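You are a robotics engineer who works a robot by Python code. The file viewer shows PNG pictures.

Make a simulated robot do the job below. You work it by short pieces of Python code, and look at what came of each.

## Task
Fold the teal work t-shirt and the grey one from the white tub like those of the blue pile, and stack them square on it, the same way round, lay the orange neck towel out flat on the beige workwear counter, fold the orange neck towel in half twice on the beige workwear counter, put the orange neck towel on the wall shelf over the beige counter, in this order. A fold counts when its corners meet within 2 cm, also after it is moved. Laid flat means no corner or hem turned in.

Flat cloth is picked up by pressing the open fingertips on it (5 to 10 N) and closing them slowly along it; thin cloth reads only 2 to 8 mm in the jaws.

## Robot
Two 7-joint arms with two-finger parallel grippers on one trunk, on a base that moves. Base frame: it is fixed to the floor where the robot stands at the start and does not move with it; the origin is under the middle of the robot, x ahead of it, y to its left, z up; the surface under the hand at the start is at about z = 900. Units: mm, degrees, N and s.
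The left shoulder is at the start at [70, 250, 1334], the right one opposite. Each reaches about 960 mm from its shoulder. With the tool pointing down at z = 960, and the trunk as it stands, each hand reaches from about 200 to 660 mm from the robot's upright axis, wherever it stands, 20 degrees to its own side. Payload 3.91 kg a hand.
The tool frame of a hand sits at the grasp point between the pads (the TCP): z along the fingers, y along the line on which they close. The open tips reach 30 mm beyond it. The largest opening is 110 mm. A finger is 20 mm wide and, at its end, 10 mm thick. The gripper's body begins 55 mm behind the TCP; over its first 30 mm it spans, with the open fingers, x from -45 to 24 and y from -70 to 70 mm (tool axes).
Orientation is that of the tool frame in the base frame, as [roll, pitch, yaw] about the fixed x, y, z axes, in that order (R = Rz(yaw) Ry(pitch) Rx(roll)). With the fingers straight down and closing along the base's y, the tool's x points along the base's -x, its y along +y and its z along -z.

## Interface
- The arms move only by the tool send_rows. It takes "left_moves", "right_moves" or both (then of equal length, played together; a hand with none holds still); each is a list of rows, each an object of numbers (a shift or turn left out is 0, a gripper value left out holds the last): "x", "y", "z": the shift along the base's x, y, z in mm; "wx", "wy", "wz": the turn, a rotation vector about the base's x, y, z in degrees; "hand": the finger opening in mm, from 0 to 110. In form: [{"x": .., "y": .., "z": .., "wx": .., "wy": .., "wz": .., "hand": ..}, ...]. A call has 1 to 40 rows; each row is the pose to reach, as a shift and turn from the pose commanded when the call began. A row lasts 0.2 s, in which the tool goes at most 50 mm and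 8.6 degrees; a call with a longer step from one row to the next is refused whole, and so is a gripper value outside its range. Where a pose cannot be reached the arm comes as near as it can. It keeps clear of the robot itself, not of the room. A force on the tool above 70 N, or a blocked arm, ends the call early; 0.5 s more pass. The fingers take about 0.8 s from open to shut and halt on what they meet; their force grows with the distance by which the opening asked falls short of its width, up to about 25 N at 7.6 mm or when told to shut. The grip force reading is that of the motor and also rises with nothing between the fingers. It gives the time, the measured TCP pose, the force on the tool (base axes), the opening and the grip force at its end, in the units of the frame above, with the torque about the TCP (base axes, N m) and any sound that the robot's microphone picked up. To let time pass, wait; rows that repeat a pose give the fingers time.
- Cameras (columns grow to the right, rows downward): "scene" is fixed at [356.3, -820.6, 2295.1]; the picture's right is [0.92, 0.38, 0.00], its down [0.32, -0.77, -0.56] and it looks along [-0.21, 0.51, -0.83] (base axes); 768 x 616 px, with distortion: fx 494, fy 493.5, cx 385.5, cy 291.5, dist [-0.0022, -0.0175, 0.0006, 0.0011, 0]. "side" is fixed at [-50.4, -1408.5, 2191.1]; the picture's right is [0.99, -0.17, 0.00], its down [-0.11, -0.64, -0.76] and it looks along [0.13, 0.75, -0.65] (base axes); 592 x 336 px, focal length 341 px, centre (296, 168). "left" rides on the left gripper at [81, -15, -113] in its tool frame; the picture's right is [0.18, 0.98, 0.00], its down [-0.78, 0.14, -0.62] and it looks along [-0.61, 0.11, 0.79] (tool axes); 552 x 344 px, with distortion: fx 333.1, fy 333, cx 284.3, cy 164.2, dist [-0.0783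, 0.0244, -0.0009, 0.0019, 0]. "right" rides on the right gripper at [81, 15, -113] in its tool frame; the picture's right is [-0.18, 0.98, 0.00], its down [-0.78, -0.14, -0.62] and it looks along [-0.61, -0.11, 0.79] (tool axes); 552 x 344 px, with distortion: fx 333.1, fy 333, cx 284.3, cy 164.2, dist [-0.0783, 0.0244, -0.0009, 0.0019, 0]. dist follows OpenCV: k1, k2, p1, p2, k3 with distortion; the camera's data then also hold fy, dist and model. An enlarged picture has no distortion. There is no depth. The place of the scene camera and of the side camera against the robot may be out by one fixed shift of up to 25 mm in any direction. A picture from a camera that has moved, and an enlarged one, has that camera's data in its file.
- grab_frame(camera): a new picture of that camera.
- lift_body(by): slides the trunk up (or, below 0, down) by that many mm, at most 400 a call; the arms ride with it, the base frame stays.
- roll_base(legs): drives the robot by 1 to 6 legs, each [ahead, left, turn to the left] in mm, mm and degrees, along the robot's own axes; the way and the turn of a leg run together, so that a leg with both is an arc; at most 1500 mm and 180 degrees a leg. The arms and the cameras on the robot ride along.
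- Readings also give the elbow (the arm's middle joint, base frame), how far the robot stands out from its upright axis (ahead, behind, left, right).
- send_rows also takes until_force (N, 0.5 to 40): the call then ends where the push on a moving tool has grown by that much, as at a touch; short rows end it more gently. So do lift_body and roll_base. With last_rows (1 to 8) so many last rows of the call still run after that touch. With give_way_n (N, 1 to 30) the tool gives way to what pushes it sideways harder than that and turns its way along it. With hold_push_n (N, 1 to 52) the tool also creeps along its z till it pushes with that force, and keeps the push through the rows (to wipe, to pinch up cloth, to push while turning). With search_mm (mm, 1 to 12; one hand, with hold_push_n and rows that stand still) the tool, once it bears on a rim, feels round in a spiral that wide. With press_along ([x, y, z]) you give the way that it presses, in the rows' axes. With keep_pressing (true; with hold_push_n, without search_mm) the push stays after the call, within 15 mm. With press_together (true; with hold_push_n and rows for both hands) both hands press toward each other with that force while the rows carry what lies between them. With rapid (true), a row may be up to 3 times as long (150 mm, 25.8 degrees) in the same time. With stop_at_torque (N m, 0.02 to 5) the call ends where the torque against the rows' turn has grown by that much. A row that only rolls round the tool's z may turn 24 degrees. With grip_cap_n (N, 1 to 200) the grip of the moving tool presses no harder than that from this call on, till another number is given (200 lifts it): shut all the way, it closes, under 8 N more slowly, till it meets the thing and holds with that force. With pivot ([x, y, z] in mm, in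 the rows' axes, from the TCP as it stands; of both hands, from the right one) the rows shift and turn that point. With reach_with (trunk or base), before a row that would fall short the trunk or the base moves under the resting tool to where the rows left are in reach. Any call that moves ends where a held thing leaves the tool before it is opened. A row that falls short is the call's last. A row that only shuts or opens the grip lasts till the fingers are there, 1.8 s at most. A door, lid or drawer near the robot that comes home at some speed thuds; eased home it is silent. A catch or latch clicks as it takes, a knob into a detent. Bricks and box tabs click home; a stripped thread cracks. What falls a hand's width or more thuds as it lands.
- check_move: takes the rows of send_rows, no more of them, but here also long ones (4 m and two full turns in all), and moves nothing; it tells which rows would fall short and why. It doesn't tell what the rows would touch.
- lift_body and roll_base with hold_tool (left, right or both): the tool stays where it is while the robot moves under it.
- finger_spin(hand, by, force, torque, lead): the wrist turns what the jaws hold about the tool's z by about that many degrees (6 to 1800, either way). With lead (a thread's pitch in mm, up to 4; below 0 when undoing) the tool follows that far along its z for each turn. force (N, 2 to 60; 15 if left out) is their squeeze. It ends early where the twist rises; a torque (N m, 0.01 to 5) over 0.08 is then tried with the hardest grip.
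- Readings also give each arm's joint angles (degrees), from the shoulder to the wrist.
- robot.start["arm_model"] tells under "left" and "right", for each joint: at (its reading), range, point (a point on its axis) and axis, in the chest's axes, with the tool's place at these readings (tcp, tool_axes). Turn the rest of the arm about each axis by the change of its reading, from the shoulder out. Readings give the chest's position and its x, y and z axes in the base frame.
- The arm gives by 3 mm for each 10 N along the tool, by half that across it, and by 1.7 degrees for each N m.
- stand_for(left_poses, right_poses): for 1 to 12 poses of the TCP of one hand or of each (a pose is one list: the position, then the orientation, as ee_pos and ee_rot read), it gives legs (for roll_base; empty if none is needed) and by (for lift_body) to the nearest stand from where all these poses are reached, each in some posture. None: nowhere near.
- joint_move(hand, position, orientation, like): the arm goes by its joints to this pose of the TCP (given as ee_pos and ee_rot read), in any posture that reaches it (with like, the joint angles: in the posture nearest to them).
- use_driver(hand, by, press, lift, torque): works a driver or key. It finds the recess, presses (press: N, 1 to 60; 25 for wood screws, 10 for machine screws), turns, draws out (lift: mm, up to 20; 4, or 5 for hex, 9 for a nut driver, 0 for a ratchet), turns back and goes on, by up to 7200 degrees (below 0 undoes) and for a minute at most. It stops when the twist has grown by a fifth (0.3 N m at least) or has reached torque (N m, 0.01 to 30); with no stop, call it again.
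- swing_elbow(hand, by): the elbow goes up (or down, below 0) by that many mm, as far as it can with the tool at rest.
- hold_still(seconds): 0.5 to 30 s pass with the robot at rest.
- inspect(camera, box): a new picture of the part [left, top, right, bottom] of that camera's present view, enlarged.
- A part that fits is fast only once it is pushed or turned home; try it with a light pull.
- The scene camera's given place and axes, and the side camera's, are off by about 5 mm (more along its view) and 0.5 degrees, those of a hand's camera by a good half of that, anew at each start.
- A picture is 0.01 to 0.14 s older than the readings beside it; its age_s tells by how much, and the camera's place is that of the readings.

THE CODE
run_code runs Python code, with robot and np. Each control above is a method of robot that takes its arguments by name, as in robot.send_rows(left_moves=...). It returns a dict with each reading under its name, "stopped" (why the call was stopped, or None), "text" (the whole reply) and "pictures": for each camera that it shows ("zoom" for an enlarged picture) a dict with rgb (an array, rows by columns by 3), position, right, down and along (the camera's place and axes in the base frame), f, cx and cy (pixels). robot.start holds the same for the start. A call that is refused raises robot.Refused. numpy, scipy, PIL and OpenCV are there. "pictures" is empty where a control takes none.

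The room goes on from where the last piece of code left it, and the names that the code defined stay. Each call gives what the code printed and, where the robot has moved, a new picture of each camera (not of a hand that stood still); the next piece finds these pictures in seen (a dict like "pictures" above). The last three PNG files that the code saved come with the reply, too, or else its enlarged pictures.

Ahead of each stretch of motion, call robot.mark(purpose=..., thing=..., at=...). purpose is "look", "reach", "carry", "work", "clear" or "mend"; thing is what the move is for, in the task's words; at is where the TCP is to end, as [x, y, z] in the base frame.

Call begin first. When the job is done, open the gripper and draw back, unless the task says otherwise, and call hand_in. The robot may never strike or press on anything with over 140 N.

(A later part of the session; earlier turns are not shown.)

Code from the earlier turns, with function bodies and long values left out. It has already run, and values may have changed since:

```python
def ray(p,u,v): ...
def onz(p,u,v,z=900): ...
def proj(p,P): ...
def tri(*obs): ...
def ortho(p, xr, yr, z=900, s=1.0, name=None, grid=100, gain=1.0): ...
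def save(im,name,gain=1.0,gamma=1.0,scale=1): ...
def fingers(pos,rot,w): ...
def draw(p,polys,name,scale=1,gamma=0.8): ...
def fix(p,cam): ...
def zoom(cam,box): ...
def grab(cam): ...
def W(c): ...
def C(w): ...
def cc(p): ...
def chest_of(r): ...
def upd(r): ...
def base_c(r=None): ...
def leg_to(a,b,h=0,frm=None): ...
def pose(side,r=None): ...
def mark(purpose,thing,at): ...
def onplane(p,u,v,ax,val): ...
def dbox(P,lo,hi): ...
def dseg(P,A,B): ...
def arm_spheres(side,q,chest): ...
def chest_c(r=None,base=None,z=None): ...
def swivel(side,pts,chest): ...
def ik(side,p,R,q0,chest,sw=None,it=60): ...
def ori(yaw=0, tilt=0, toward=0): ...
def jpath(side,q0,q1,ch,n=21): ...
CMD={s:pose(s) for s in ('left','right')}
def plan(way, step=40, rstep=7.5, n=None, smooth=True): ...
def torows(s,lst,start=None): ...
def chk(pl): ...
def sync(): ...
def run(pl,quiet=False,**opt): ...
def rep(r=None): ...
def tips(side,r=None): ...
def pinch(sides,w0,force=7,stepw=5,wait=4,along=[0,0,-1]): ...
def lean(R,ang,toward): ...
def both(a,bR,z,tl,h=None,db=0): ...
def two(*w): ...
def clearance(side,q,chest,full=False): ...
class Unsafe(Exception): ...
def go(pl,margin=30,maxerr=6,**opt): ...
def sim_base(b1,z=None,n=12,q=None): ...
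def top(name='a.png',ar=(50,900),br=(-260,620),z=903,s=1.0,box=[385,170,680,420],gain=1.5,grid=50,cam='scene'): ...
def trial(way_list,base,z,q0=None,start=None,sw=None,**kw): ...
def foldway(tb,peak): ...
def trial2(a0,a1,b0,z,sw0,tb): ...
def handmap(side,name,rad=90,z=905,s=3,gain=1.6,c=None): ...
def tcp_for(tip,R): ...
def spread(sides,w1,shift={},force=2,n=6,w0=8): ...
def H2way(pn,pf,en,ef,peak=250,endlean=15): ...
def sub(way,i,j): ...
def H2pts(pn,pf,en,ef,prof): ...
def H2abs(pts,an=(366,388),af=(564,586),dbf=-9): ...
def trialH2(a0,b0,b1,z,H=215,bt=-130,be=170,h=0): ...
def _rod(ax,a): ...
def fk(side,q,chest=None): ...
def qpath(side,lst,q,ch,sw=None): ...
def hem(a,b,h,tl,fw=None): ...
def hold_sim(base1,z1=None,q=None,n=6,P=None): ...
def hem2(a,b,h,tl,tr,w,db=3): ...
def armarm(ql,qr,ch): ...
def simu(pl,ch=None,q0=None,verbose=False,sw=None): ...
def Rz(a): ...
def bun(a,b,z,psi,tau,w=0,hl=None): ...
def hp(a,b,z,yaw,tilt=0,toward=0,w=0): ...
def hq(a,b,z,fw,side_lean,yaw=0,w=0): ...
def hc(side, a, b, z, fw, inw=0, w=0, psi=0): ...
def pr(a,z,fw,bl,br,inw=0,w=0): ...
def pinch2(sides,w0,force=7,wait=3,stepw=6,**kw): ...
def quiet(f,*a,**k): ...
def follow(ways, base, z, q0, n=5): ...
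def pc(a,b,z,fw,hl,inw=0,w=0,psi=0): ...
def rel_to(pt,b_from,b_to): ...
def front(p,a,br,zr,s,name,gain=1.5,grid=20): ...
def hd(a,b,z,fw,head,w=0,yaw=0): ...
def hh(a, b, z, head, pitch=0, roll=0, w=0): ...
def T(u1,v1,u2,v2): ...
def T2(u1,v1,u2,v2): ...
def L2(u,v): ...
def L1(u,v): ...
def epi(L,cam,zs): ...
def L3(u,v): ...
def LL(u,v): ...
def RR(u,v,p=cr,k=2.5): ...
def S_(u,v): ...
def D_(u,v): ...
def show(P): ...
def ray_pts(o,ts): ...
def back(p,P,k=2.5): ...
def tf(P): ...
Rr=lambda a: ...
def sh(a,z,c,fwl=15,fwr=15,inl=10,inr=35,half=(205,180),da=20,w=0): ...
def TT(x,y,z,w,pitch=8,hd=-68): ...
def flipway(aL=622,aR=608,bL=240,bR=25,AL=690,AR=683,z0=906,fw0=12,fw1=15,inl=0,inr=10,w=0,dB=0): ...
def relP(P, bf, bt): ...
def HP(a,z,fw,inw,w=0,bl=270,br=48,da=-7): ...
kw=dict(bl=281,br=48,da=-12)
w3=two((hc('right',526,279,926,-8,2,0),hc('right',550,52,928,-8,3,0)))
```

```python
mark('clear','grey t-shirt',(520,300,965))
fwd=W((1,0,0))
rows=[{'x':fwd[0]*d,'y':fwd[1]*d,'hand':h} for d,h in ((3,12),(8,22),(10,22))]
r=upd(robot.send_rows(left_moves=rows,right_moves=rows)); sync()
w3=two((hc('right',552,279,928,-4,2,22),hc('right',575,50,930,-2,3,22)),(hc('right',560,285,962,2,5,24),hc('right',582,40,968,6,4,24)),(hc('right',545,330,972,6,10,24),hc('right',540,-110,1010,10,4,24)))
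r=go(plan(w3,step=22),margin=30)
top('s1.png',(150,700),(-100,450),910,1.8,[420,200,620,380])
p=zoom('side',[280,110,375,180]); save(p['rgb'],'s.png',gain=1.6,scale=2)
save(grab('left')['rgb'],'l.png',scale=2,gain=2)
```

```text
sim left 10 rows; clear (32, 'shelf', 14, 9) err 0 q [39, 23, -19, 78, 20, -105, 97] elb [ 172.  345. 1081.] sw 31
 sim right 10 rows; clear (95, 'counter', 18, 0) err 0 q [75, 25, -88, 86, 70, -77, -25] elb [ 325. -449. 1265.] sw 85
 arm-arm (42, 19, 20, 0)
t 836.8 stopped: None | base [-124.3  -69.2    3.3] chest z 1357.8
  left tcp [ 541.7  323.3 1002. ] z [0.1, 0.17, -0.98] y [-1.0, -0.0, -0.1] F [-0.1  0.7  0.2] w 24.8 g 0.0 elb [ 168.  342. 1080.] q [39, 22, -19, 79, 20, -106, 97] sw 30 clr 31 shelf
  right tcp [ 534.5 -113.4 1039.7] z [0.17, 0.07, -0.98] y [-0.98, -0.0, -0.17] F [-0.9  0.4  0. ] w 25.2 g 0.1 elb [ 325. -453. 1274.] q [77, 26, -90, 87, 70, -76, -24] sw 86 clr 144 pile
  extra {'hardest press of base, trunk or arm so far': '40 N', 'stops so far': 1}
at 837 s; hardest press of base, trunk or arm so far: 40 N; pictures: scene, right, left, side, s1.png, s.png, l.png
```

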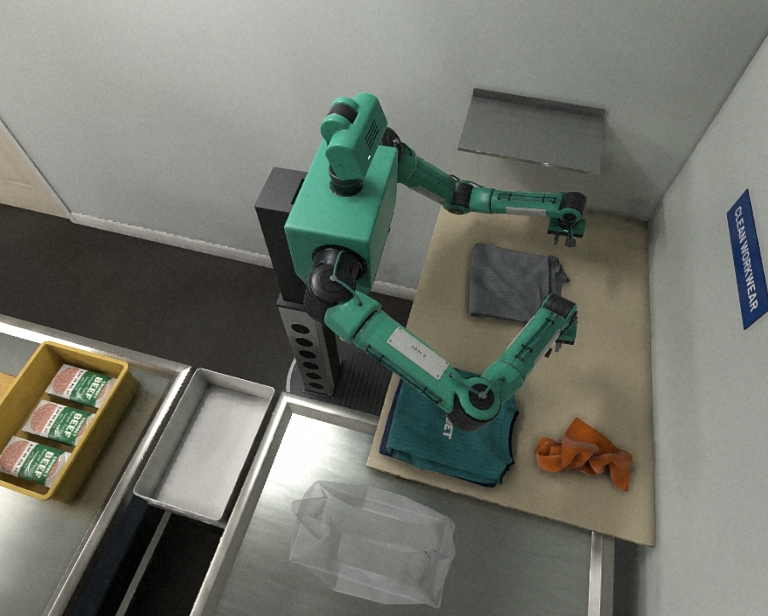

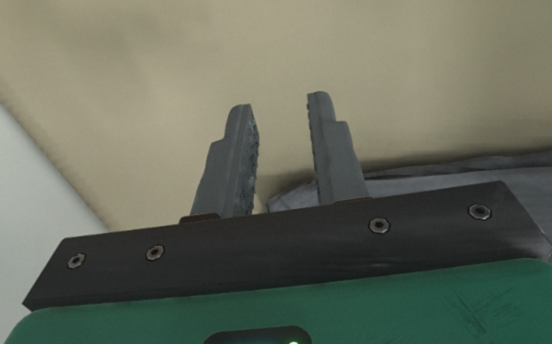

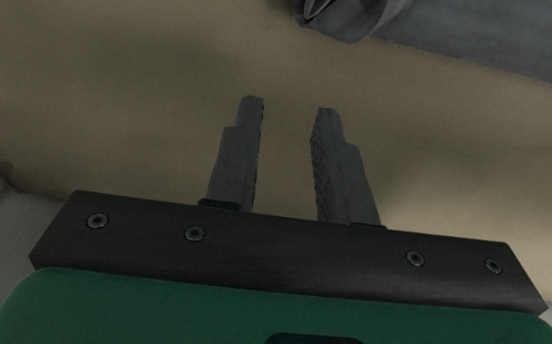

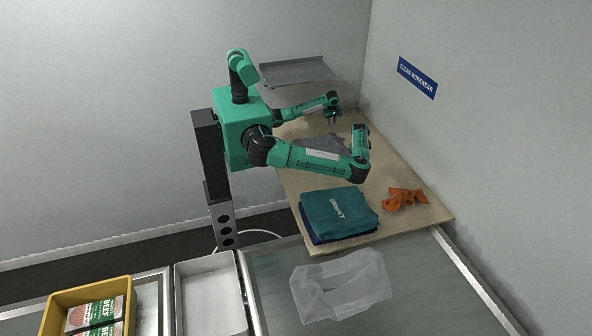

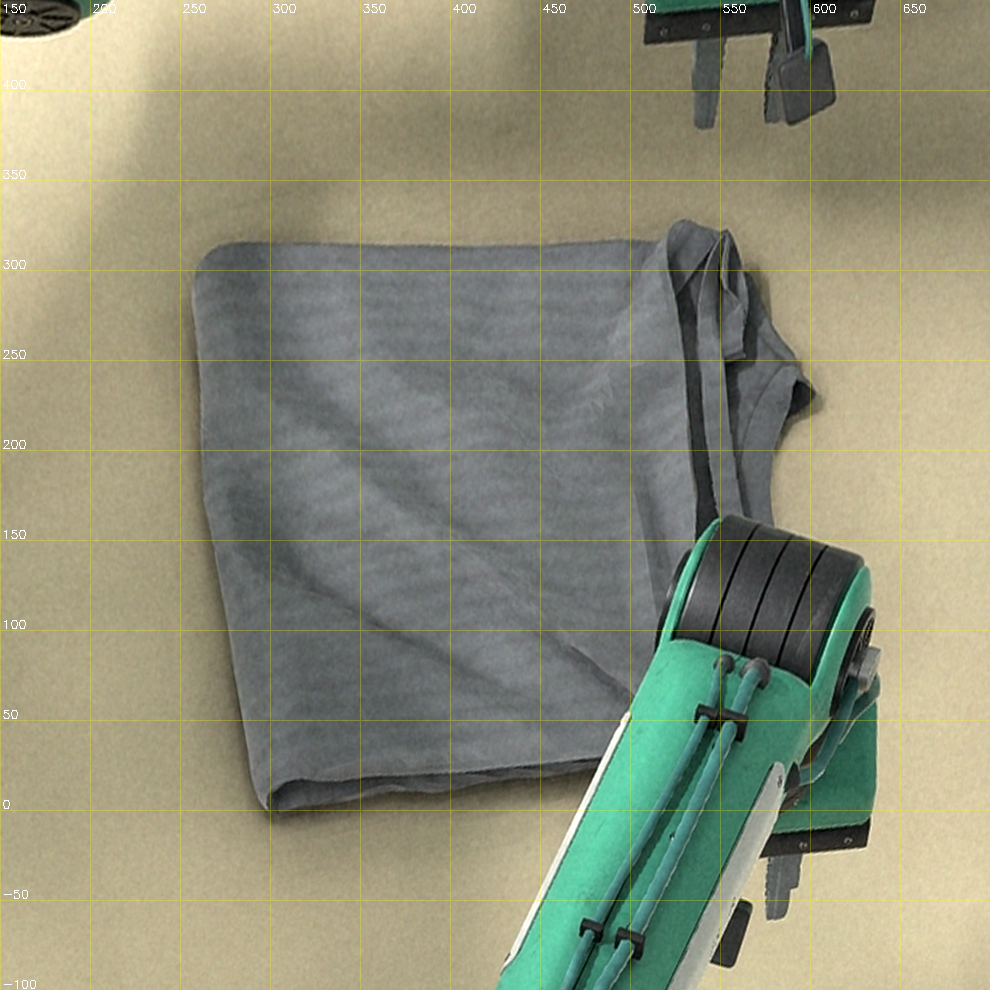

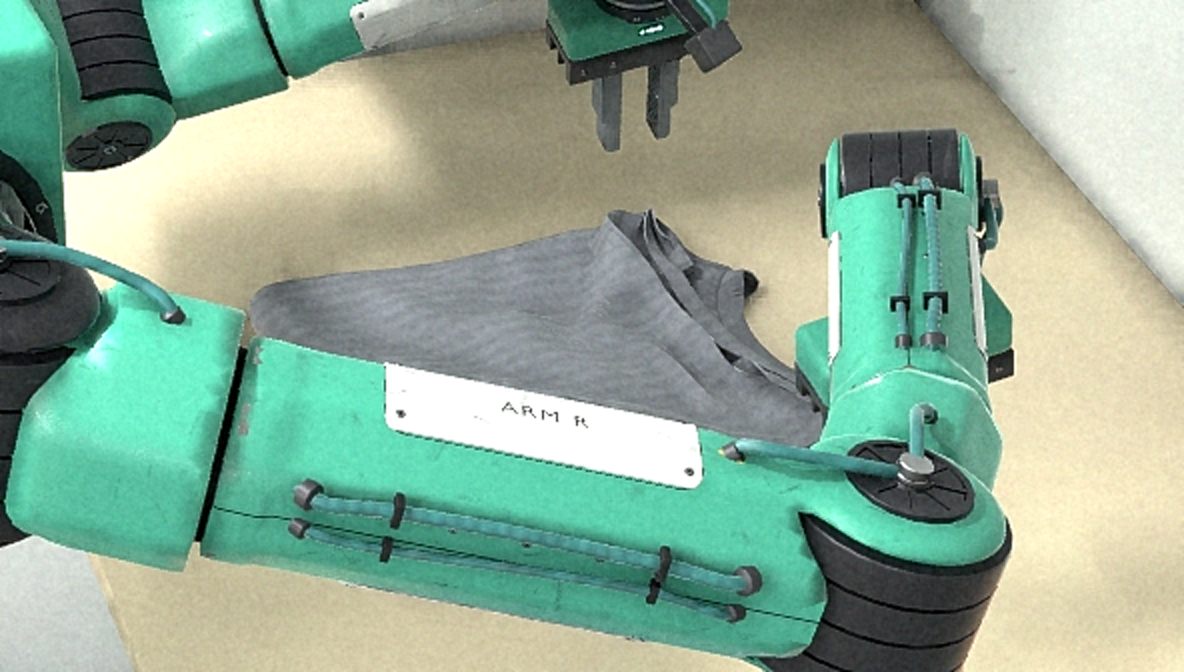

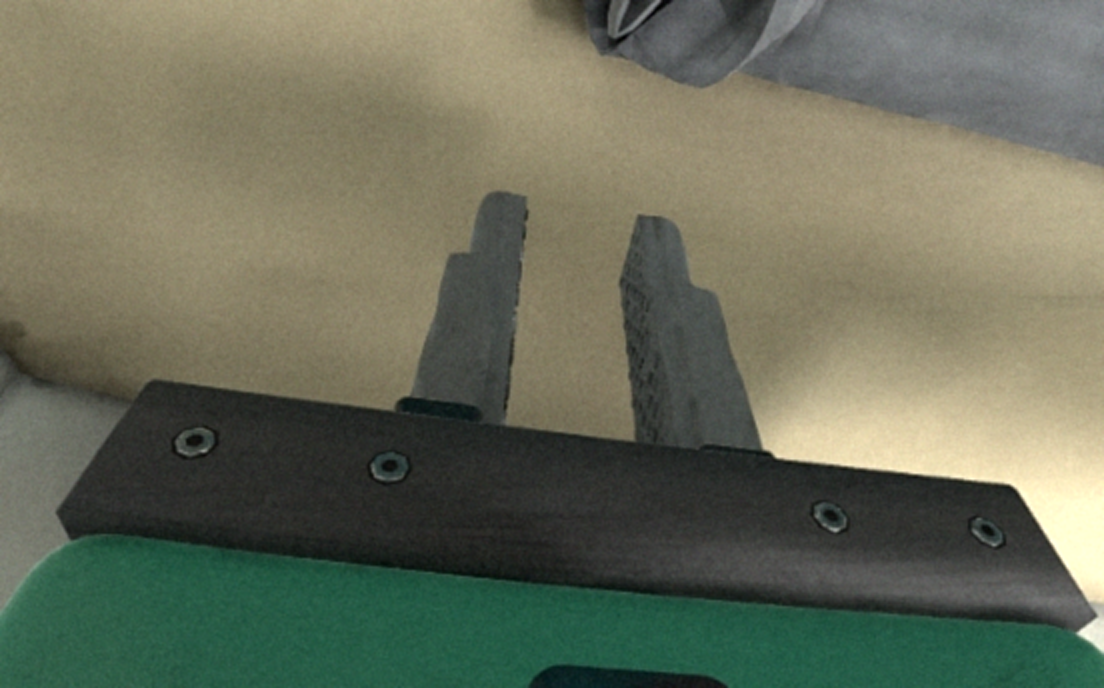

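```python
show(hc('left',0,0,0,0,0,0,30)); show(hc('right',0,0,0,0,0,0,30))
def pins(c,phi,z,camL='left',hl=110,w=40,zr=None):
    s,co=np.sin(np.radians(phi)),np.cos(np.radians(phi))
    L=hc(camL,c[0]-hl*s,c[1]+hl*co,z,0,0,w,phi); R=hc('right',c[0]+hl*s,c[1]-hl*co,z if zr is None else zr,0,0,w,phi)
    return (L,R)
def stroke(c0,c1,p0,p1,z,camL,n=6,**k):
    return two(*[pins(np.array(c0)+(np.array(c1)-np.array(c0))*t,p0+(p1-p0)*t,z,camL,**k) for t in np.linspace(0,1,n+1)[1:]])
SA=(-185,-72,6); SB=(-325,-72,6)
for zc in (1358,1330):
    print('== zc',zc)
    sim_base(SA,z=zc)
    q=trial([two(pins((430,158),46,965,'right')),two(pins((430,158),46,914,'right')),stroke((430,158),(340,60),46,-46,914,'right'),two(pins((340,60),-46,975,'right'))],SA,zc)
    sim_base(SB,z=zc,q=q)
    mid=(hc('left',200,190,985,0,0,40,90),hc('right',300,-70,985,0,0,40,0))
    q=trial([two(mid,pins((340,60),46,975,'left')),two(pins((340,60),46,914,'left')),stroke((340,60),(345,25),46,-46,914,'left'),two(pins((233,10),-46,914,'left'))],SB,zc,q0=q)
```

```text
[ 0.  0. 30.] x [-0.5  0.9  0. ] y [0.9 0.5 0. ] z [ 0.  0. -1.]
[ 0.  0. 30.] x [ 0.5 -0.9  0. ] y [-0.9 -0.5  0. ] z [ 0.  0. -1.]
== zc 1358
 sim base {'left': (20, 'shelf', 14, np.float64(1.0)), 'right': (147, 'pile', 17, np.float64(0.0))}
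 sim left 6 rows; clear (24, 'shelf', 14, 0) err 9 q [29, 25, -26, 100, 37, -114, 160] elb [  33.  366. 1048.] sw 35
 sim right 6 rows; clear (129, 'counter', 17, 5) err 0 q [76, -8, -92, 39, 81, -79, -82] elb [ 281. -201. 1260.] sw 86
 arm-arm (33, 19, 20, 5)
 sim left 2 rows; clear (78, 'counter', 17, 1) err 0 q [26, 25, -27, 96, 35, -108, 159] elb [  17.  363. 1037.] sw 36
 sim right 2 rows; clear (78, 'counter', 17, 1) err 0 q [72, -11, -94, 31, 80, -75, -86] elb [ 266. -180. 1235.] sw 85
 arm-arm (33, 19, 20, 0)
 sim left 13 rows; clear (78, 'counter', 17, 0) err 0 q [45, 22, -52, 82, 46, -98, 81] elb [ 115.  345. 1098.] sw 50
 sim right 13 rows; clear (78, 'counter', 18, 0) err 0 q [63, 18, -94, 103, 62, -84, 49] elb [ 261. -384. 1181.] sw 78
 arm-arm (33, 19, 20, 0)
 sim left 2 rows; clear (75, 'shelf', 5, 1) err 0 q [48, 22, -50, 87, 49, -104, 83] elb [ 128.  352. 1115.] sw 49
 sim right 2 rows; clear (109, 'counter', 18, 0) err 0 q [67, 19, -90, 108, 67, -89, 51] elb [ 273. -387. 1208.] sw 78
 arm-arm (33, 19, 20, 0)
 sim base {'left': (39, 'shelf', 5, np.float64(0.0)), 'right': (139, 'counter', 18, np.float64(0.0))}
 sim left 13 rows; clear (64, 'shelf', 11, 9) err 0 q [54, 29, -63, 91, 59, -98, 2] elb [  -5.  391. 1157.] sw 63
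 sim right 13 rows; clear (139, 'counter', 17, 12) err 0 q [77, 2, -91, 42, 82, -79, -89] elb [ 157. -268. 1267.] sw 87
 arm-arm (29, 19, 20, 0)
 sim left 2 rows; clear (78, 'counter', 18, 1) err 0 q [51, 28, -65, 86, 56, -91, 0] elb [ -16.  383. 1136.] sw 63
 sim right 2 rows; clear (78, 'counter', 17, 1) err 0 q [72, -1, -92, 34, 81, -74, -93] elb [ 144. -243. 1236.] sw 86
 sim left 13 rows; clear (47, 'shelf', 7, 10) err 0 q [68, 4, -75, 35, 67, -79, -112] elb [  86.  233. 1211.] sw 71
 sim right 13 rows; clear (78, 'counter', 17, 0) err 0 q [67, 19, -91, 83, 70, -79, 28] elb [ 133. -389. 1210.] sw 82
 sim left 3 rows; clear (50, 'shelf', 7, 0) err 0 q [61, 20, -77, 73, 64, -85, -91] elb [  41.  335. 1178.] sw 72
 sim right 3 rows; clear (78, 'counter', 17, 0) err 0 q [64, 25, -94, 103, 64, -82, 43] elb [ 117. -430. 1197.] sw 81
== zc 1330
 sim base {'left': (48, 'shelf', 14, np.float64(1.0)), 'right': (126, 'pile', 17, np.float64(0.0))}
 sim left 6 rows; clear (47, 'shelf', 14, 0) err 11 q [34, 30, -31, 102, 44, -114, 166] elb [  47.  395. 1047.] sw 42
 sim right 6 rows; clear (129, 'counter', 17, 5) err 0 q [78, -6, -92, 42, 82, -81, -80] elb [ 287. -209. 1246.] sw 86
 arm-arm (33, 19, 20, 5)
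 sim left 2 rows; clear (78, 'counter', 17, 1) err 0 q [31, 30, -33, 98, 42, -108, 164] elb [  30.  392. 1035.] sw 43
 sim right 2 rows; clear (78, 'counter', 17, 1) err 0 q [74, -9, -93, 36, 81, -77, -83] elb [ 275. -193. 1221.] sw 86
 arm-arm (33, 19, 20, 0)
 sim left 13 rows; clear (78, 'counter', 17, 0) err 0 q [49, 24, -55, 84, 51, -98, 84] elb [ 127.  360. 1092.] sw 54
 sim right 13 rows; clear (78, 'counter', 17, 0) err 0 q [65, 19, -93, 105, 65, -86, 50] elb [ 269. -385. 1168.] sw 78
 arm-arm (33, 19, 20, 0)
 sim left 2 rows; clear (75, 'shelf', 5, 1) err 0 q [52, 24, -53, 88, 54, -105, 86] elb [ 140.  365. 1112.] sw 54
 sim right 2 rows; clear (109, 'counter', 18, 0) err 0 q [70, 19, -89, 109, 70, -91, 52] elb [ 280. -387. 1197.] sw 78
 arm-arm (33, 19, 20, 0)
 sim base {'left': (41, 'shelf', 4, np.float64(0.0)), 'right': (139, 'counter', 18, np.float64(0.09))}
 sim left 13 rows; clear (63, 'shelf', 11, 9) err 0 q [58, 30, -65, 92, 63, -98, 4] elb [   3.  399. 1150.] sw 65
 sim right 13 rows; clear (139, 'counter', 17, 12) err 0 q [79, 3, -90, 45, 83, -82, -88] elb [ 160. -276. 1252.] sw 87
 arm-arm (29, 19, 20, 0)
 sim left 2 rows; clear (78, 'counter', 18, 1) err 0 q [54, 29, -67, 88, 59, -93, 2] elb [  -7.  392. 1128.] sw 66
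 sim right 2 rows; clear (78, 'counter', 17, 1) err 0 q [74, 1, -91, 38, 81, -77, -91] elb [ 151. -257. 1221.] sw 86
 sim left 13 rows; clear (49, 'shelf', 7, 10) err 0 q [70, 6, -77, 39, 69, -81, -110] elb [  89.  247. 1197.] sw 73
 sim right 13 rows; clear (78, 'counter', 17, 0) err 0 q [69, 20, -90, 85, 71, -82, 28] elb [ 137. -394. 1194.] sw 82
 sim left 3 rows; clear (51, 'shelf', 7, 0) err 0 q [64, 21, -78, 75, 66, -86, -89] elb [  47.  343. 1168.] sw 74
 sim right 3 rows; clear (78, 'counter', 17, 0) err 0 q [66, 26, -92, 106, 66, -84, 44] elb [ 121. -433. 1181.] sw 81
at 837 s; hardest press of base, trunk or arm so far: 40 N; pictures: none, as the robot has not moved
```

```python
def pins(c,phi,z,camL='left',hl=110,w=40,oL=0,oR=0,fw=0):
    s,co=np.sin(np.radians(phi)),np.cos(np.radians(phi))
    L=hc(camL,c[0]-hl*s,c[1]+hl*co,z,0,0,w,phi+oL); R=hc('right',c[0]+hl*s,c[1]-hl*co,z,0,0,w,phi+oR)
    return (L,R)
b1=base_c(); SA=(-190,-72,6)
L,R=pins((432,158),46,957,'right',oL=-30,oR=-15)
w=two((hc('right',470,270,965,5,6,40,8),hc('right',560,-20,985,5,2,40,15)),(relP(L,SA,b1),relP(R,SA,b1)))
q=trial([w],b1,1358); sim_base(SA,q=q)
q=trial([two(pins((432,158),46,914,'right',oL=-30,oR=-15)),stroke((432,158),(340,60),46,-46,914,'right',oL=-30,oR=-15)],SA,1358,q0=q)
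```

```text
sim left 5 rows; clear (40, 'shelf', 14, 0) err 6 q [28, 23, -23, 98, 33, -114, 127] elb [ 114.  342. 1039.] sw 32
 sim right 5 rows; clear (121, 'counter', 17, 4) err 0 q [75, -9, -92, 35, 80, -78, -69] elb [ 331. -209. 1255.] sw 85
 arm-arm (46, 19, 20, 4)
 sim base {'left': (75, 'counter', 7, np.float64(0.0)), 'right': (121, 'counter', 17, np.float64(0.0))}
 sim left 2 rows; clear (78, 'counter', 17, 1) err 0 q [26, 22, -25, 95, 32, -109, 126] elb [  15.  347. 1031.] sw 33
 sim right 2 rows; clear (78, 'counter', 17, 1) err 0 q [71, -13, -92, 27, 80, -75, -73] elb [ 257. -169. 1234.] sw 84
 arm-arm (46, 19, 20, 0)
 sim left 13 rows; clear (78, 'counter', 17, 0) err 0 q [44, 20, -50, 81, 44, -99, 49] elb [ 110.  337. 1093.] sw 48
 sim right 13 rows; clear (78, 'counter', 18, 0) err 0 q [62, 18, -93, 102, 62, -85, 63] elb [ 254. -385. 1176.] sw 77
 arm-arm (46, 19, 20, 0)
at 837 s; hardest press of base, trunk or arm so far: 40 N; pictures: none, as the robot has not moved
```

```python
mark('reach','grey t-shirt',(353,234,914))
C0=(428,162); PK=dict(hl=105,oL=-30,oR=-15)
L,R=pins(C0,46,957,'right',**PK); L=hc('right',353,235,957,6,3,40,16)
w=two((hc('right',470,270,965,6,6,40,8),hc('right',560,-20,985,5,2,40,15)),(relP(L,SA,b1),relP(R,SA,b1)))
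r=go(plan(w,step=30),margin=28)
if sim_base(SA)>35:
    r=upd(robot.roll_base(legs=[leg_to(*SA)])); sync(); rep()
top('s1.png',(150,700),(-100,450),915,1.8,[420,200,620,380])
handmap('right','r.png',rad=110,z=920,s=4,gain=1.5,c=(520,100))
p=zoom('side',[280,110,375,180]); save(p['rgb'],'s.png',gain=1.6,scale=2)
```

```text
sim left 7 rows; clear (39, 'shelf', 14, 0) err 3 q [25, 19, -20, 102, 21, -114, 123] elb [  99.  314. 1019.] sw 26
 sim right 7 rows; clear (121, 'counter', 17, 6) err 0 q [75, -10, -92, 36, 80, -78, -68] elb [ 330. -207. 1254.] sw 84
 arm-arm (46, 19, 20, 6)
t 838.8 stopped: None | base [-124.3  -69.2    3.3] chest z 1358.1
  left tcp [429.4 209.7 986.6] z [0.09, 0.08, -0.99] y [-0.97, -0.23, -0.11] F [-0.   0.5  0.7] w 40.0 g 0.0 elb [  93.  300. 1013.] q [23, 17, -17, 103, 18, -116, 121] sw 23 clr 48 counter
  right tcp [577.3  60.2 987. ] z [-0.0, 0.0, -1.0] y [-0.88, -0.48, 0.0] F [-0.6 -0.1  0.3] w 40.3 g 0.1 elb [ 329. -210. 1253.] q [74, -10, -90, 37, 79, -79, -68] sw 83 clr 123 counter
  extra {'hardest press of base, trunk or arm so far': '40 N', 'stops so far': 1}
 sim base {'left': (49, 'counter', 7, np.float64(0.0)), 'right': (124, 'counter', 17, np.float64(0.09))}
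t 840.5 stopped: None | base [-192.8  -74.1    5.7] chest z 1358.2
  left tcp [352.5 234.  985.8] z [0.09, 0.08, -0.99] y [-0.96, -0.28, -0.1] F [-0.1  0.9  0. ] w 40.0 g 0.1 elb [  12.  308. 1013.] q [23, 17, -17, 103, 18, -116, 121] sw 23 clr 81 counter
  right tcp [506.7  91.  986.4] z [-0.0, 0.0, -1.0] y [-0.86, -0.52, -0.0] F [-0.4  0.5  0.3] w 40.3 g 0.1 elb [ 269. -191. 1253.] q [74, -10, -90, 37, 79, -79, -68] sw 83 clr 123 counter
  extra {'hardest press of base, trunk or arm so far': '40 N', 'stops so far': 1}
right tips [506.6  91.1 956.4]
at 840 s; hardest press of base, trunk or arm so far: 40 N; pictures: scene, right, left, side, s1.png, r.png, s.png
```

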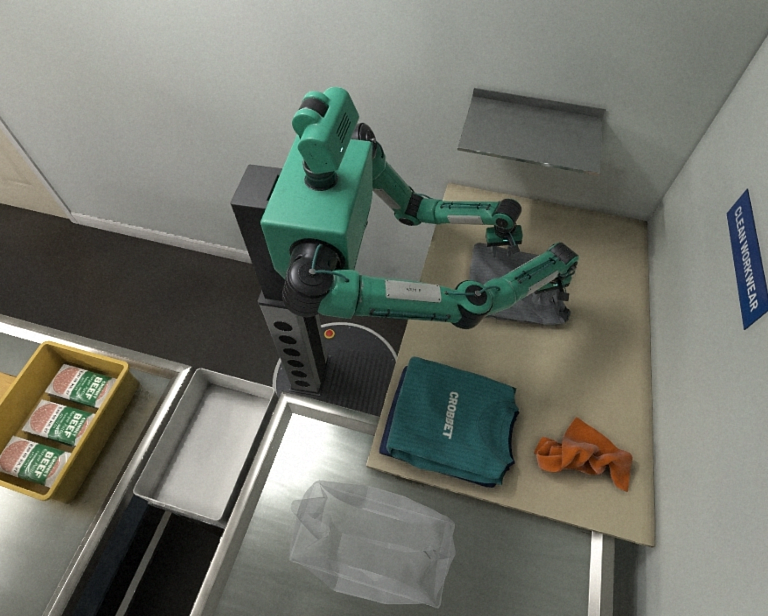

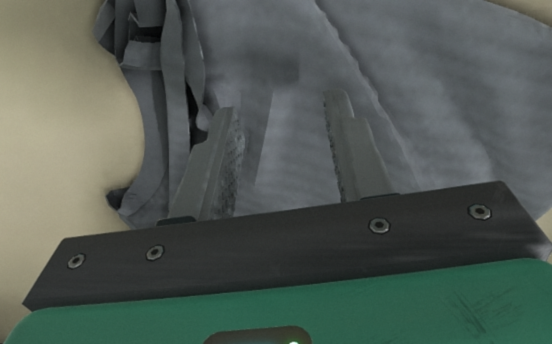

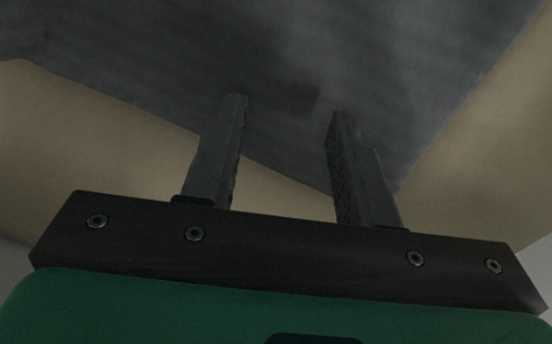

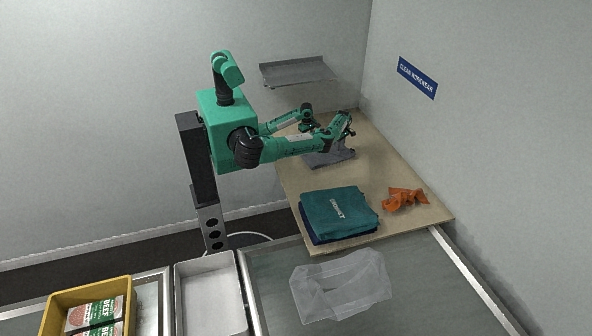

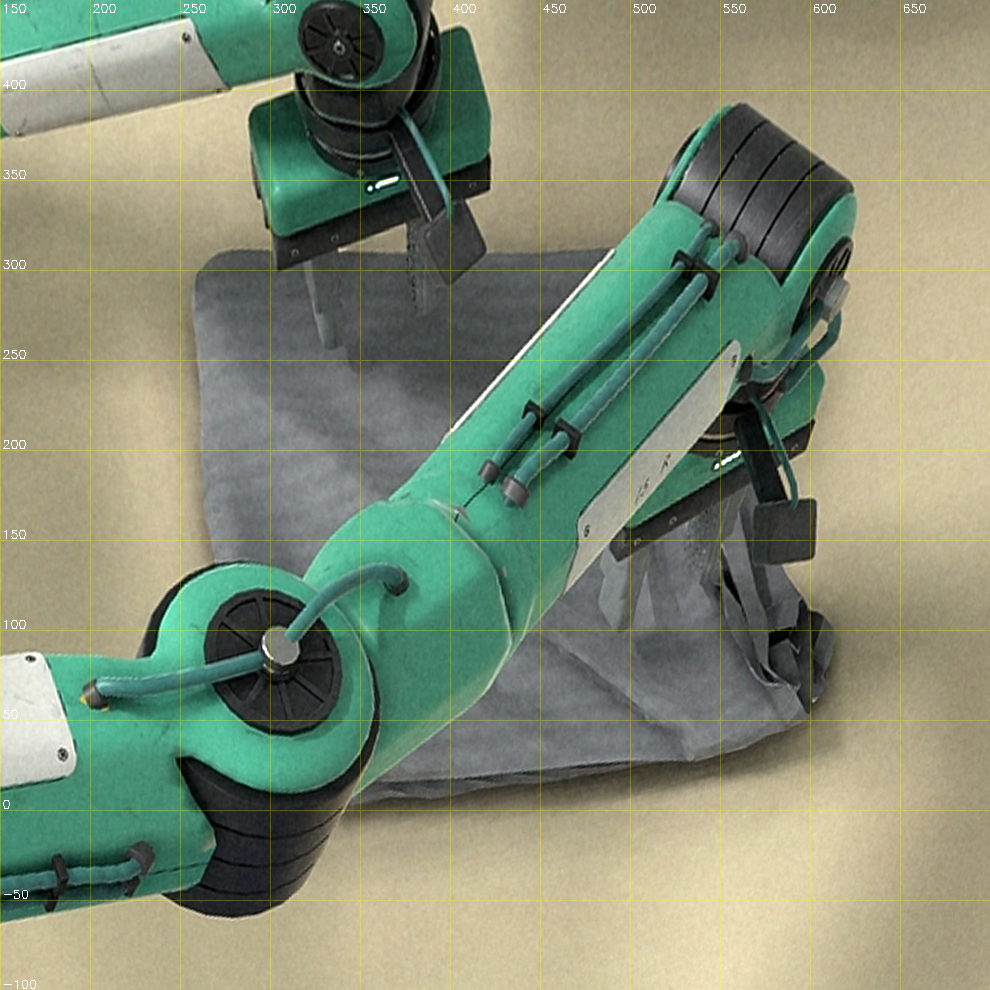

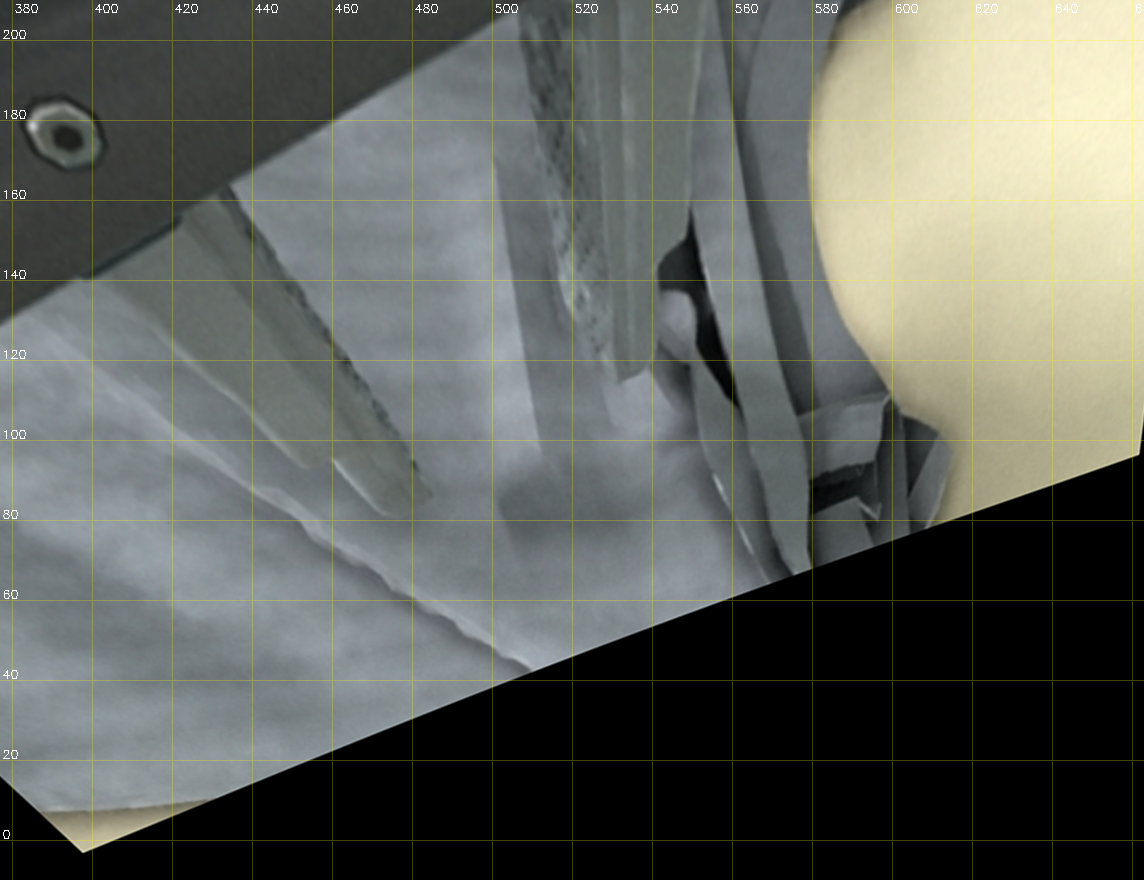

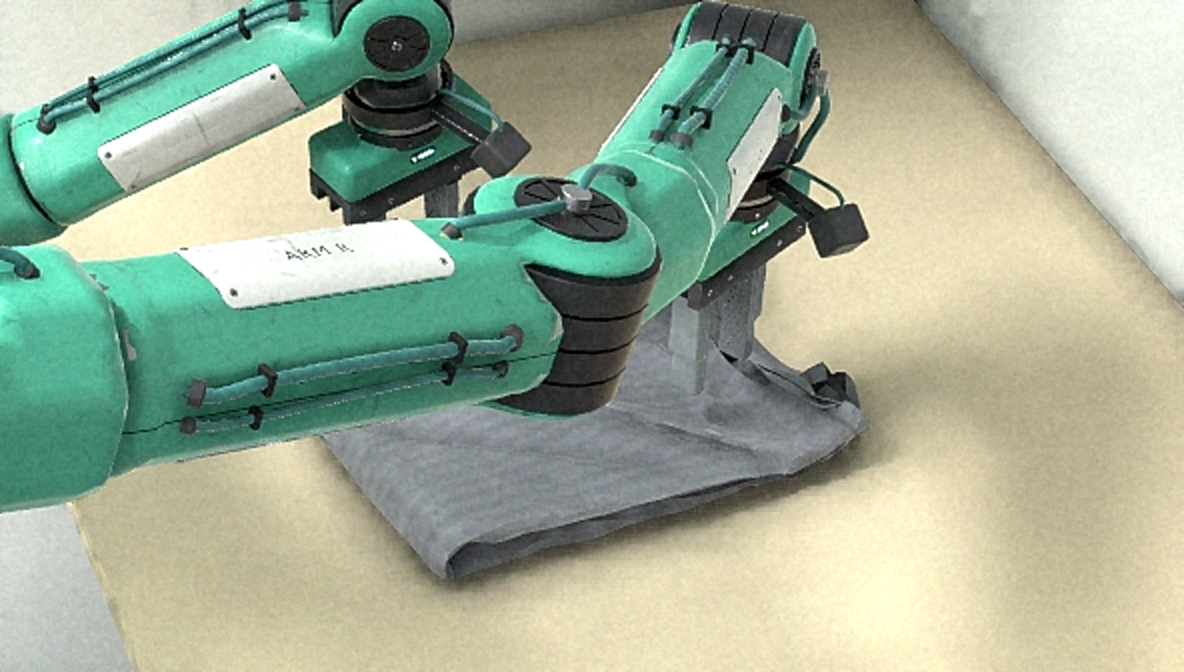

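```python
r=go(plan(two(pins(C0,46,930,'right',**PK)),step=16),margin=28)
r=go(plan(two(pins(C0,46,905,'right',**PK)),n=5),margin=28,until_force=2.5)
r=upd(robot.send_rows(left_moves=[{}]*3,right_moves=[{}]*3,hold_push_n=4,press_along=[0,0,-1])); sync(); rep()
zl,zr=tips('left')[2],tips('right')[2]; print(zl,zr)
def pins2(c,phi,zl,zr,camL,**k):
    return (pins(c,phi,zl,camL,**k)[0],pins(c,phi,zr,camL,**k)[1])
def stroke2(c0,c1,p0,p1,camL,n=8,**k):
    zl,zr=CMDtip('left')[2],CMDtip('right')[2]
    return two(*[pins2(np.array(c0)+(np.array(c1)-np.array(c0))*t,p0+(p1-p0)*t,zl,zr,camL,**k) for t in np.linspace(0,1,n+1)[1:]])
def CMDtip(s): return np.array(CMD[s][0])+30*CMD[s][1][:,2]
mark('work','grey t-shirt',(415,135,912))
pl=plan(stroke2(C0,(345,62),46,-46.5,'right',**PK),step=14,rstep=5)
r=go(pl,margin=28,hold_push_n=4,press_along=[0,0,-1])
top('s1.png',(80,630),(-200,350),915,1.8,[400,220,600,400])
p=zoom('side',[270,110,375,190]); save(p['rgb'],'s.png',gain=1.6,scale=2)
```

```text
sim left 2 rows; clear (81, 'counter', 7, 1) err 3 q [24, 17, -18, 97, 25, -114, 121] elb [  17.  315. 1016.] sw 25
 sim right 2 rows; clear (94, 'counter', 17, 1) err 0 q [72, -11, -91, 33, 78, -77, -70] elb [ 265. -180. 1239.] sw 83
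 arm-arm (38, 19, 20, 1)
t 842.0 stopped: None | base [-192.6  -74.2    5.7] chest z 1358.3
  left tcp [351.6 234.2 960.2] z [0.0, -0.0, -1.0] y [-0.96, -0.27, 0.0] F [-0.5  0.4  0.5] w 40.0 g 0.0 elb [  12.  301. 1010.] q [23, 16, -15, 98, 22, -115, 118] sw 21 clr 79 counter
  right tcp [502.   88.7 960.3] z [-0.0, 0.0, -1.0] y [-0.86, -0.52, -0.0] F [-0.6  0.3  0.4] w 40.3 g 0.1 elb [ 266. -189. 1239.] q [72, -10, -90, 36, 78, -77, -68] sw 82 clr 97 counter
  extra {'hardest press of base, trunk or arm so far': '40 N', 'stops so far': 1}
 sim left 5 rows; clear (69, 'counter', 18, 4) err 1 q [22, 16, -16, 95, 22, -111, 118] elb [   8.  303. 1008.] sw 23
 sim right 5 rows; clear (69, 'counter', 17, 4) err 0 q [70, -13, -91, 28, 77, -75, -72] elb [ 254. -166. 1227.] sw 82
 arm-arm (37, 19, 20, 0)
t 843.5 stopped: stopped in row 5 (right hand): the force on the tool changed by as much as was asked; the commanded pose now lies on the row's line, as far along as the tool got | base [-192.6  -74.2    5.7] chest z 1358.2
  left tcp [352.4 235.5 944.8] z [0.0, -0.0, -1.0] y [-0.96, -0.27, 0.0] F [-0.4  0.3  0.6] w 40.0 g 0.1 elb [   7.  299. 1008.] q [22, 15, -15, 96, 22, -113, 118] sw 22 clr 80 counter
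  right tcp [502.8  89.3 944.9] z [-0.0, -0.01, -1.0] y [-0.86, -0.52, 0.01] F [-1.   0.2  2.3] w 40.3 g 0.1 elb [ 258. -177. 1232.] q [71, -12, -90, 32, 77, -76, -70] sw 82 clr 81 counter
  extra {'hardest press of base, trunk or arm so far': '40 N', 'stops so far': 1, 'stopped in row 5 (right hand)': "the force on the tool changed by as much as was asked; the commanded pose now lies on the row's line, as far along as the tool got"}
t 844.9 stopped: None | base [-192.6  -74.2    5.7] chest z 1358.0
  left tcp [352.5 235.3 941.5] z [0.0, -0.0, -1.0] y [-0.96, -0.27, 0.0] F [-0.4  0.1  1.5] w 40.0 g 0.1 elb [   6.  299. 1007.] q [22, 15, -15, 96, 22, -113, 118] sw 22 clr 77 counter
  right tcp [502.8  89.2 944.5] z [-0.0, -0.01, -1.0] y [-0.86, -0.52, 0.01] F [-0.9  0.1  2.7] w 40.3 g 0.1 elb [ 258. -177. 1231.] q [71, -12, -90, 31, 77, -76, -70] sw 81 clr 81 counter
  extra {'left_mean force': [-0.37, 0.22, 1.04], 'right_mean force': [-1.23, -0.12, 2.6], 'hardest press of base, trunk or arm so far': '40 N', 'stops so far': 1}
911.5000456926014 914.5005940003381
 sim left 20 rows; clear (75, 'counter', 17, 0) err 0 q [40, 17, -42, 81, 37, -102, 45] elb [ 102.  313. 1070.] sw 40
 sim right 20 rows; clear (78, 'counter', 18, 0) err 0 q [59, 17, -88, 101, 59, -88, 61] elb [ 247. -379. 1159.] sw 72
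 arm-arm (37, 19, 20, 0)
t 849.8 stopped: None | base [-192.6  -74.2    5.7] chest z 1358.1
  left tcp [421.5 134.  939.8] z [0.0, 0.0, -1.0] y [-0.24, 0.97, 0.0] F [-1.4  1.1  3.5] w 40.0 g 0.1 elb [  97.  309. 1067.] q [39, 17, -41, 82, 36, -102, 44] sw 39 clr 75 counter
  right tcp [268.9 -11.4 943.6] z [0.0, -0.01, -1.0] y [-0.48, 0.88, -0.01] F [0.6 0.3 4.4] w 40.0 g 0.0 elb [ 235. -380. 1142.] q [56, 17, -85, 101, 57, -91, 60] sw 68 clr 79 counter
  extra {'hardest press of base, trunk or arm so far': '40 N', 'stops so far': 1}
at 852 s; hardest press of base, trunk or arm so far: 40 N; pictures: scene, right, left, side, s1.png, s.png
```

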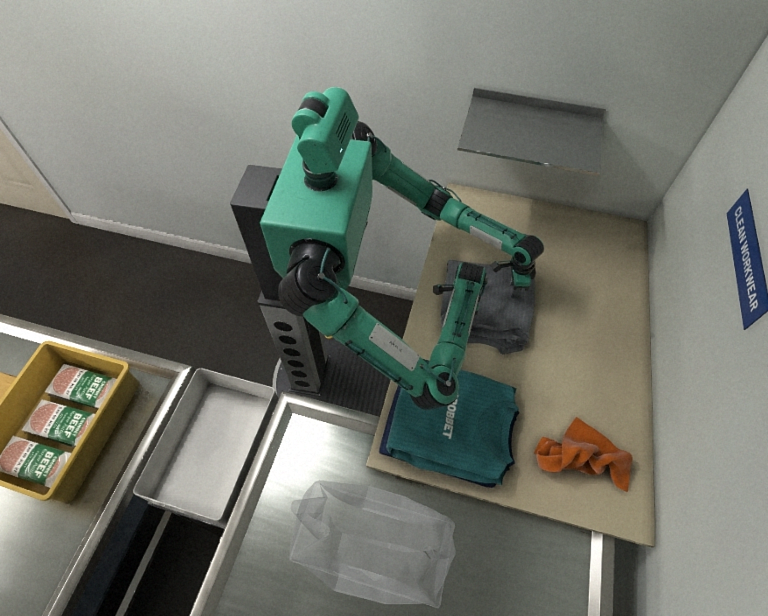

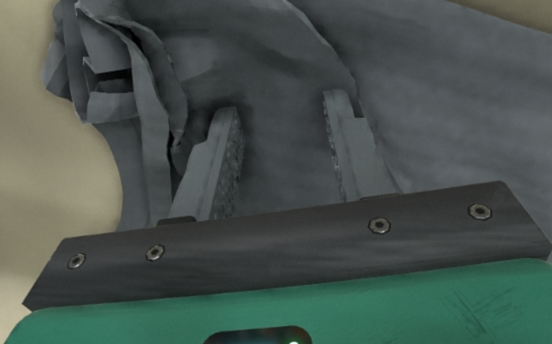

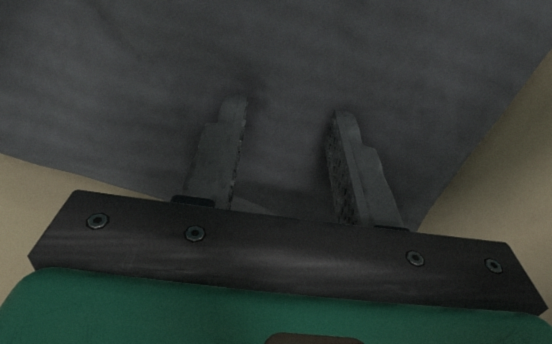

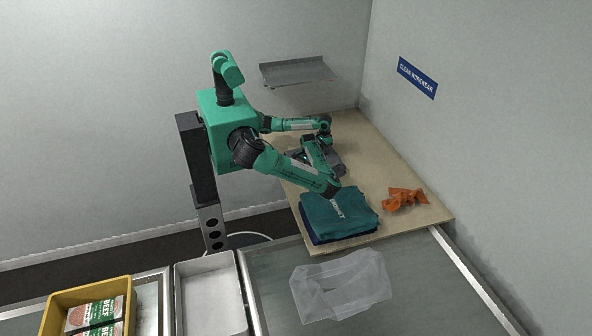

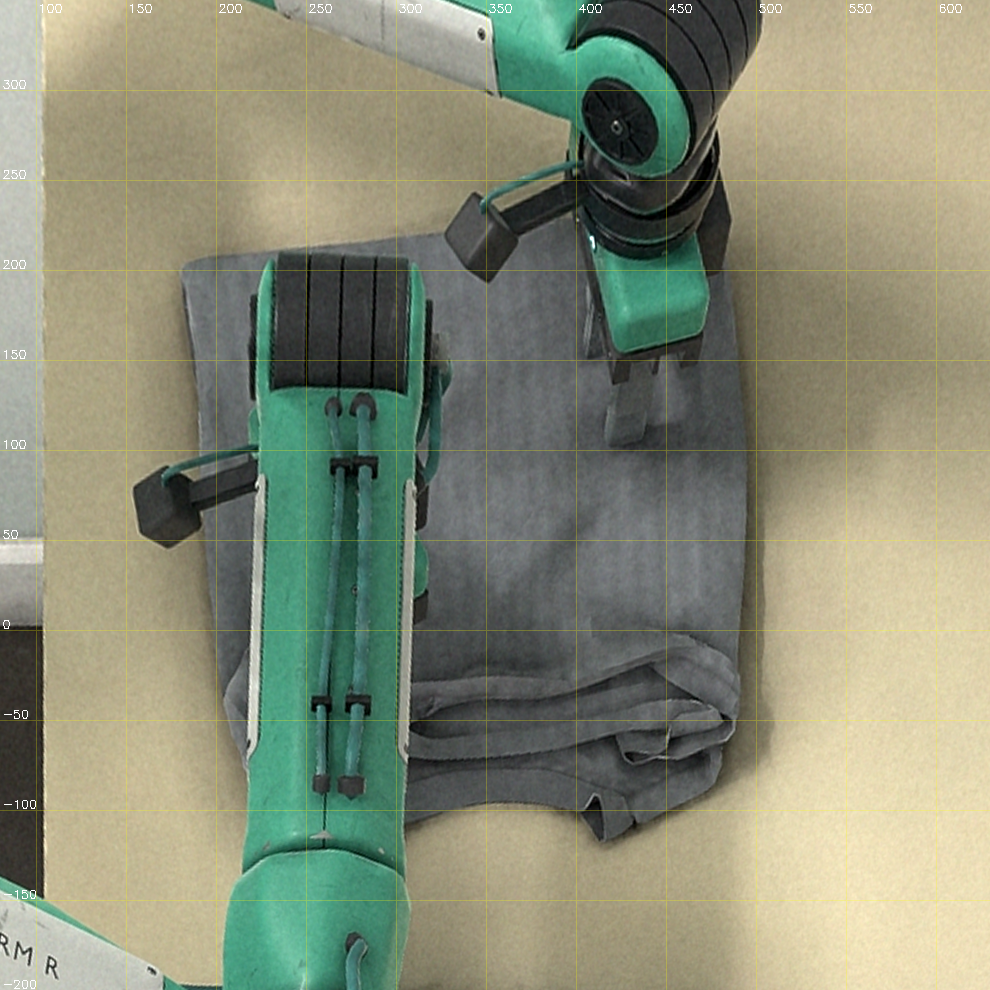

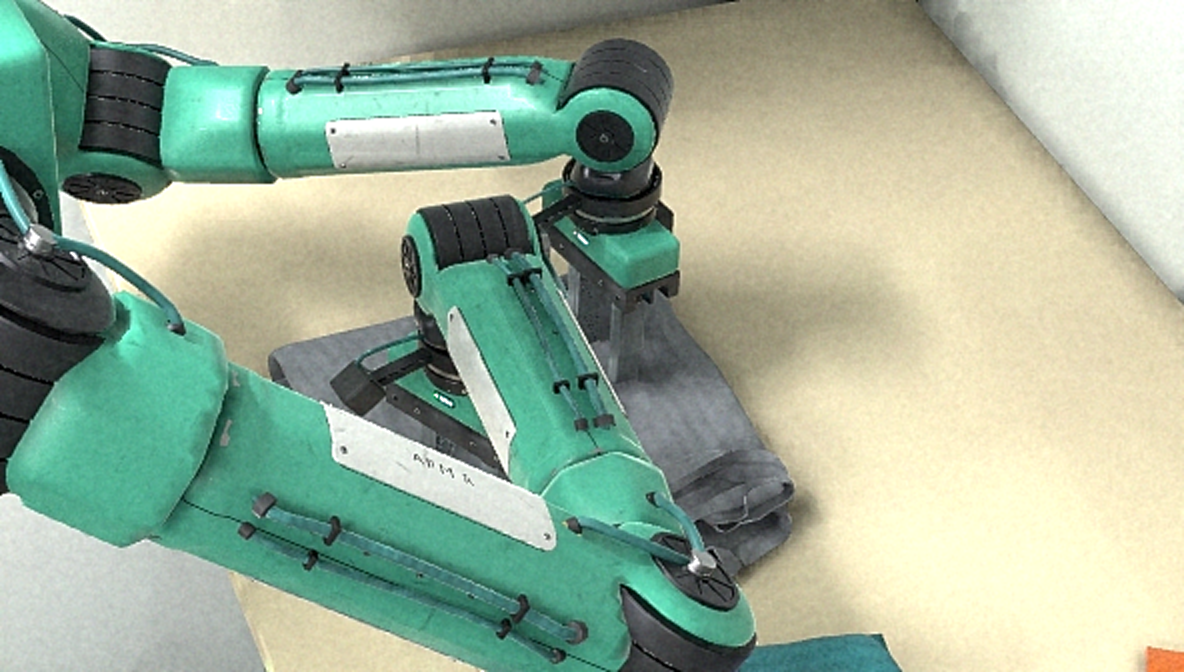

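```python
b1=base_c(); SB=(-315,-72,6); C1=(342,66)
PK2=dict(hl=105,oL=0,oR=-15)
up=two(pins2((345,62),-46.5,962,965,'right',**PK))
q=trial([up],b1,1358); sim_base(SB,q=q)
d=SB[0]-b1[0]
mid=(hc('left',270,160,975,3,0,40,75),hc('right',290,-30,975,0,0,40,-15))
q=trial([two(mid,pins(C1,46,965,'left',**PK2)),two(pins(C1,46,914,'left',**PK2)),stroke(C1,(350,30),46,-46,914,'left',**PK2),two(pins((215,10),-46,914,'left',**PK2))],SB,1358,q0=q)
```

```text
sim left 2 rows; clear (101, 'counter', 18, 0) err 0 q [42, 17, -39, 84, 38, -108, 45] elb [ 111.  310. 1082.] sw 38
 sim right 2 rows; clear (104, 'counter', 17, 0) err 0 q [59, 17, -82, 103, 61, -95, 60] elb [ 244. -379. 1162.] sw 68
 arm-arm (37, 19, 20, 0)
 sim base {'left': (109, 'shelf', 5, np.float64(0.0)), 'right': (129, 'counter', 18, np.float64(0.0))}
 sim left 13 rows; clear (101, 'shelf', 11, 8) err 0 q [45, 24, -50, 91, 49, -104, -3] elb [ -18.  364. 1107.] sw 50
 sim right 13 rows; clear (129, 'counter', 17, 12) err 0 q [74, 2, -86, 44, 76, -81, -72] elb [ 162. -268. 1248.] sw 81
 arm-arm (45, 19, 20, 0)
 sim left 2 rows; clear (78, 'counter', 18, 1) err 0 q [43, 24, -52, 87, 46, -99, -5] elb [ -29.  359. 1093.] sw 51
 sim right 2 rows; clear (78, 'counter', 17, 1) err 0 q [70, -1, -87, 37, 75, -77, -76] elb [ 151. -248. 1225.] sw 80
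 sim left 13 rows; clear (62, 'shelf', 7, 11) err 0 q [64, 5, -66, 40, 58, -83, -111] elb [  87.  242. 1192.] sw 62
 sim right 13 rows; clear (78, 'counter', 17, 0) err 0 q [61, 18, -82, 82, 63, -85, 41] elb [ 129. -381. 1176.] sw 73
 sim left 4 rows; clear (67, 'shelf', 7, 0) err 0 q [54, 21, -68, 80, 56, -91, -89] elb [  24.  340. 1139.] sw 63
 sim right 4 rows; clear (78, 'counter', 17, 0) err 0 q [56, 25, -86, 107, 58, -89, 58] elb [ 102. -431. 1153.] sw 72
at 852 s; hardest press of base, trunk or arm so far: 40 N; pictures: none, as the robot has not moved
```

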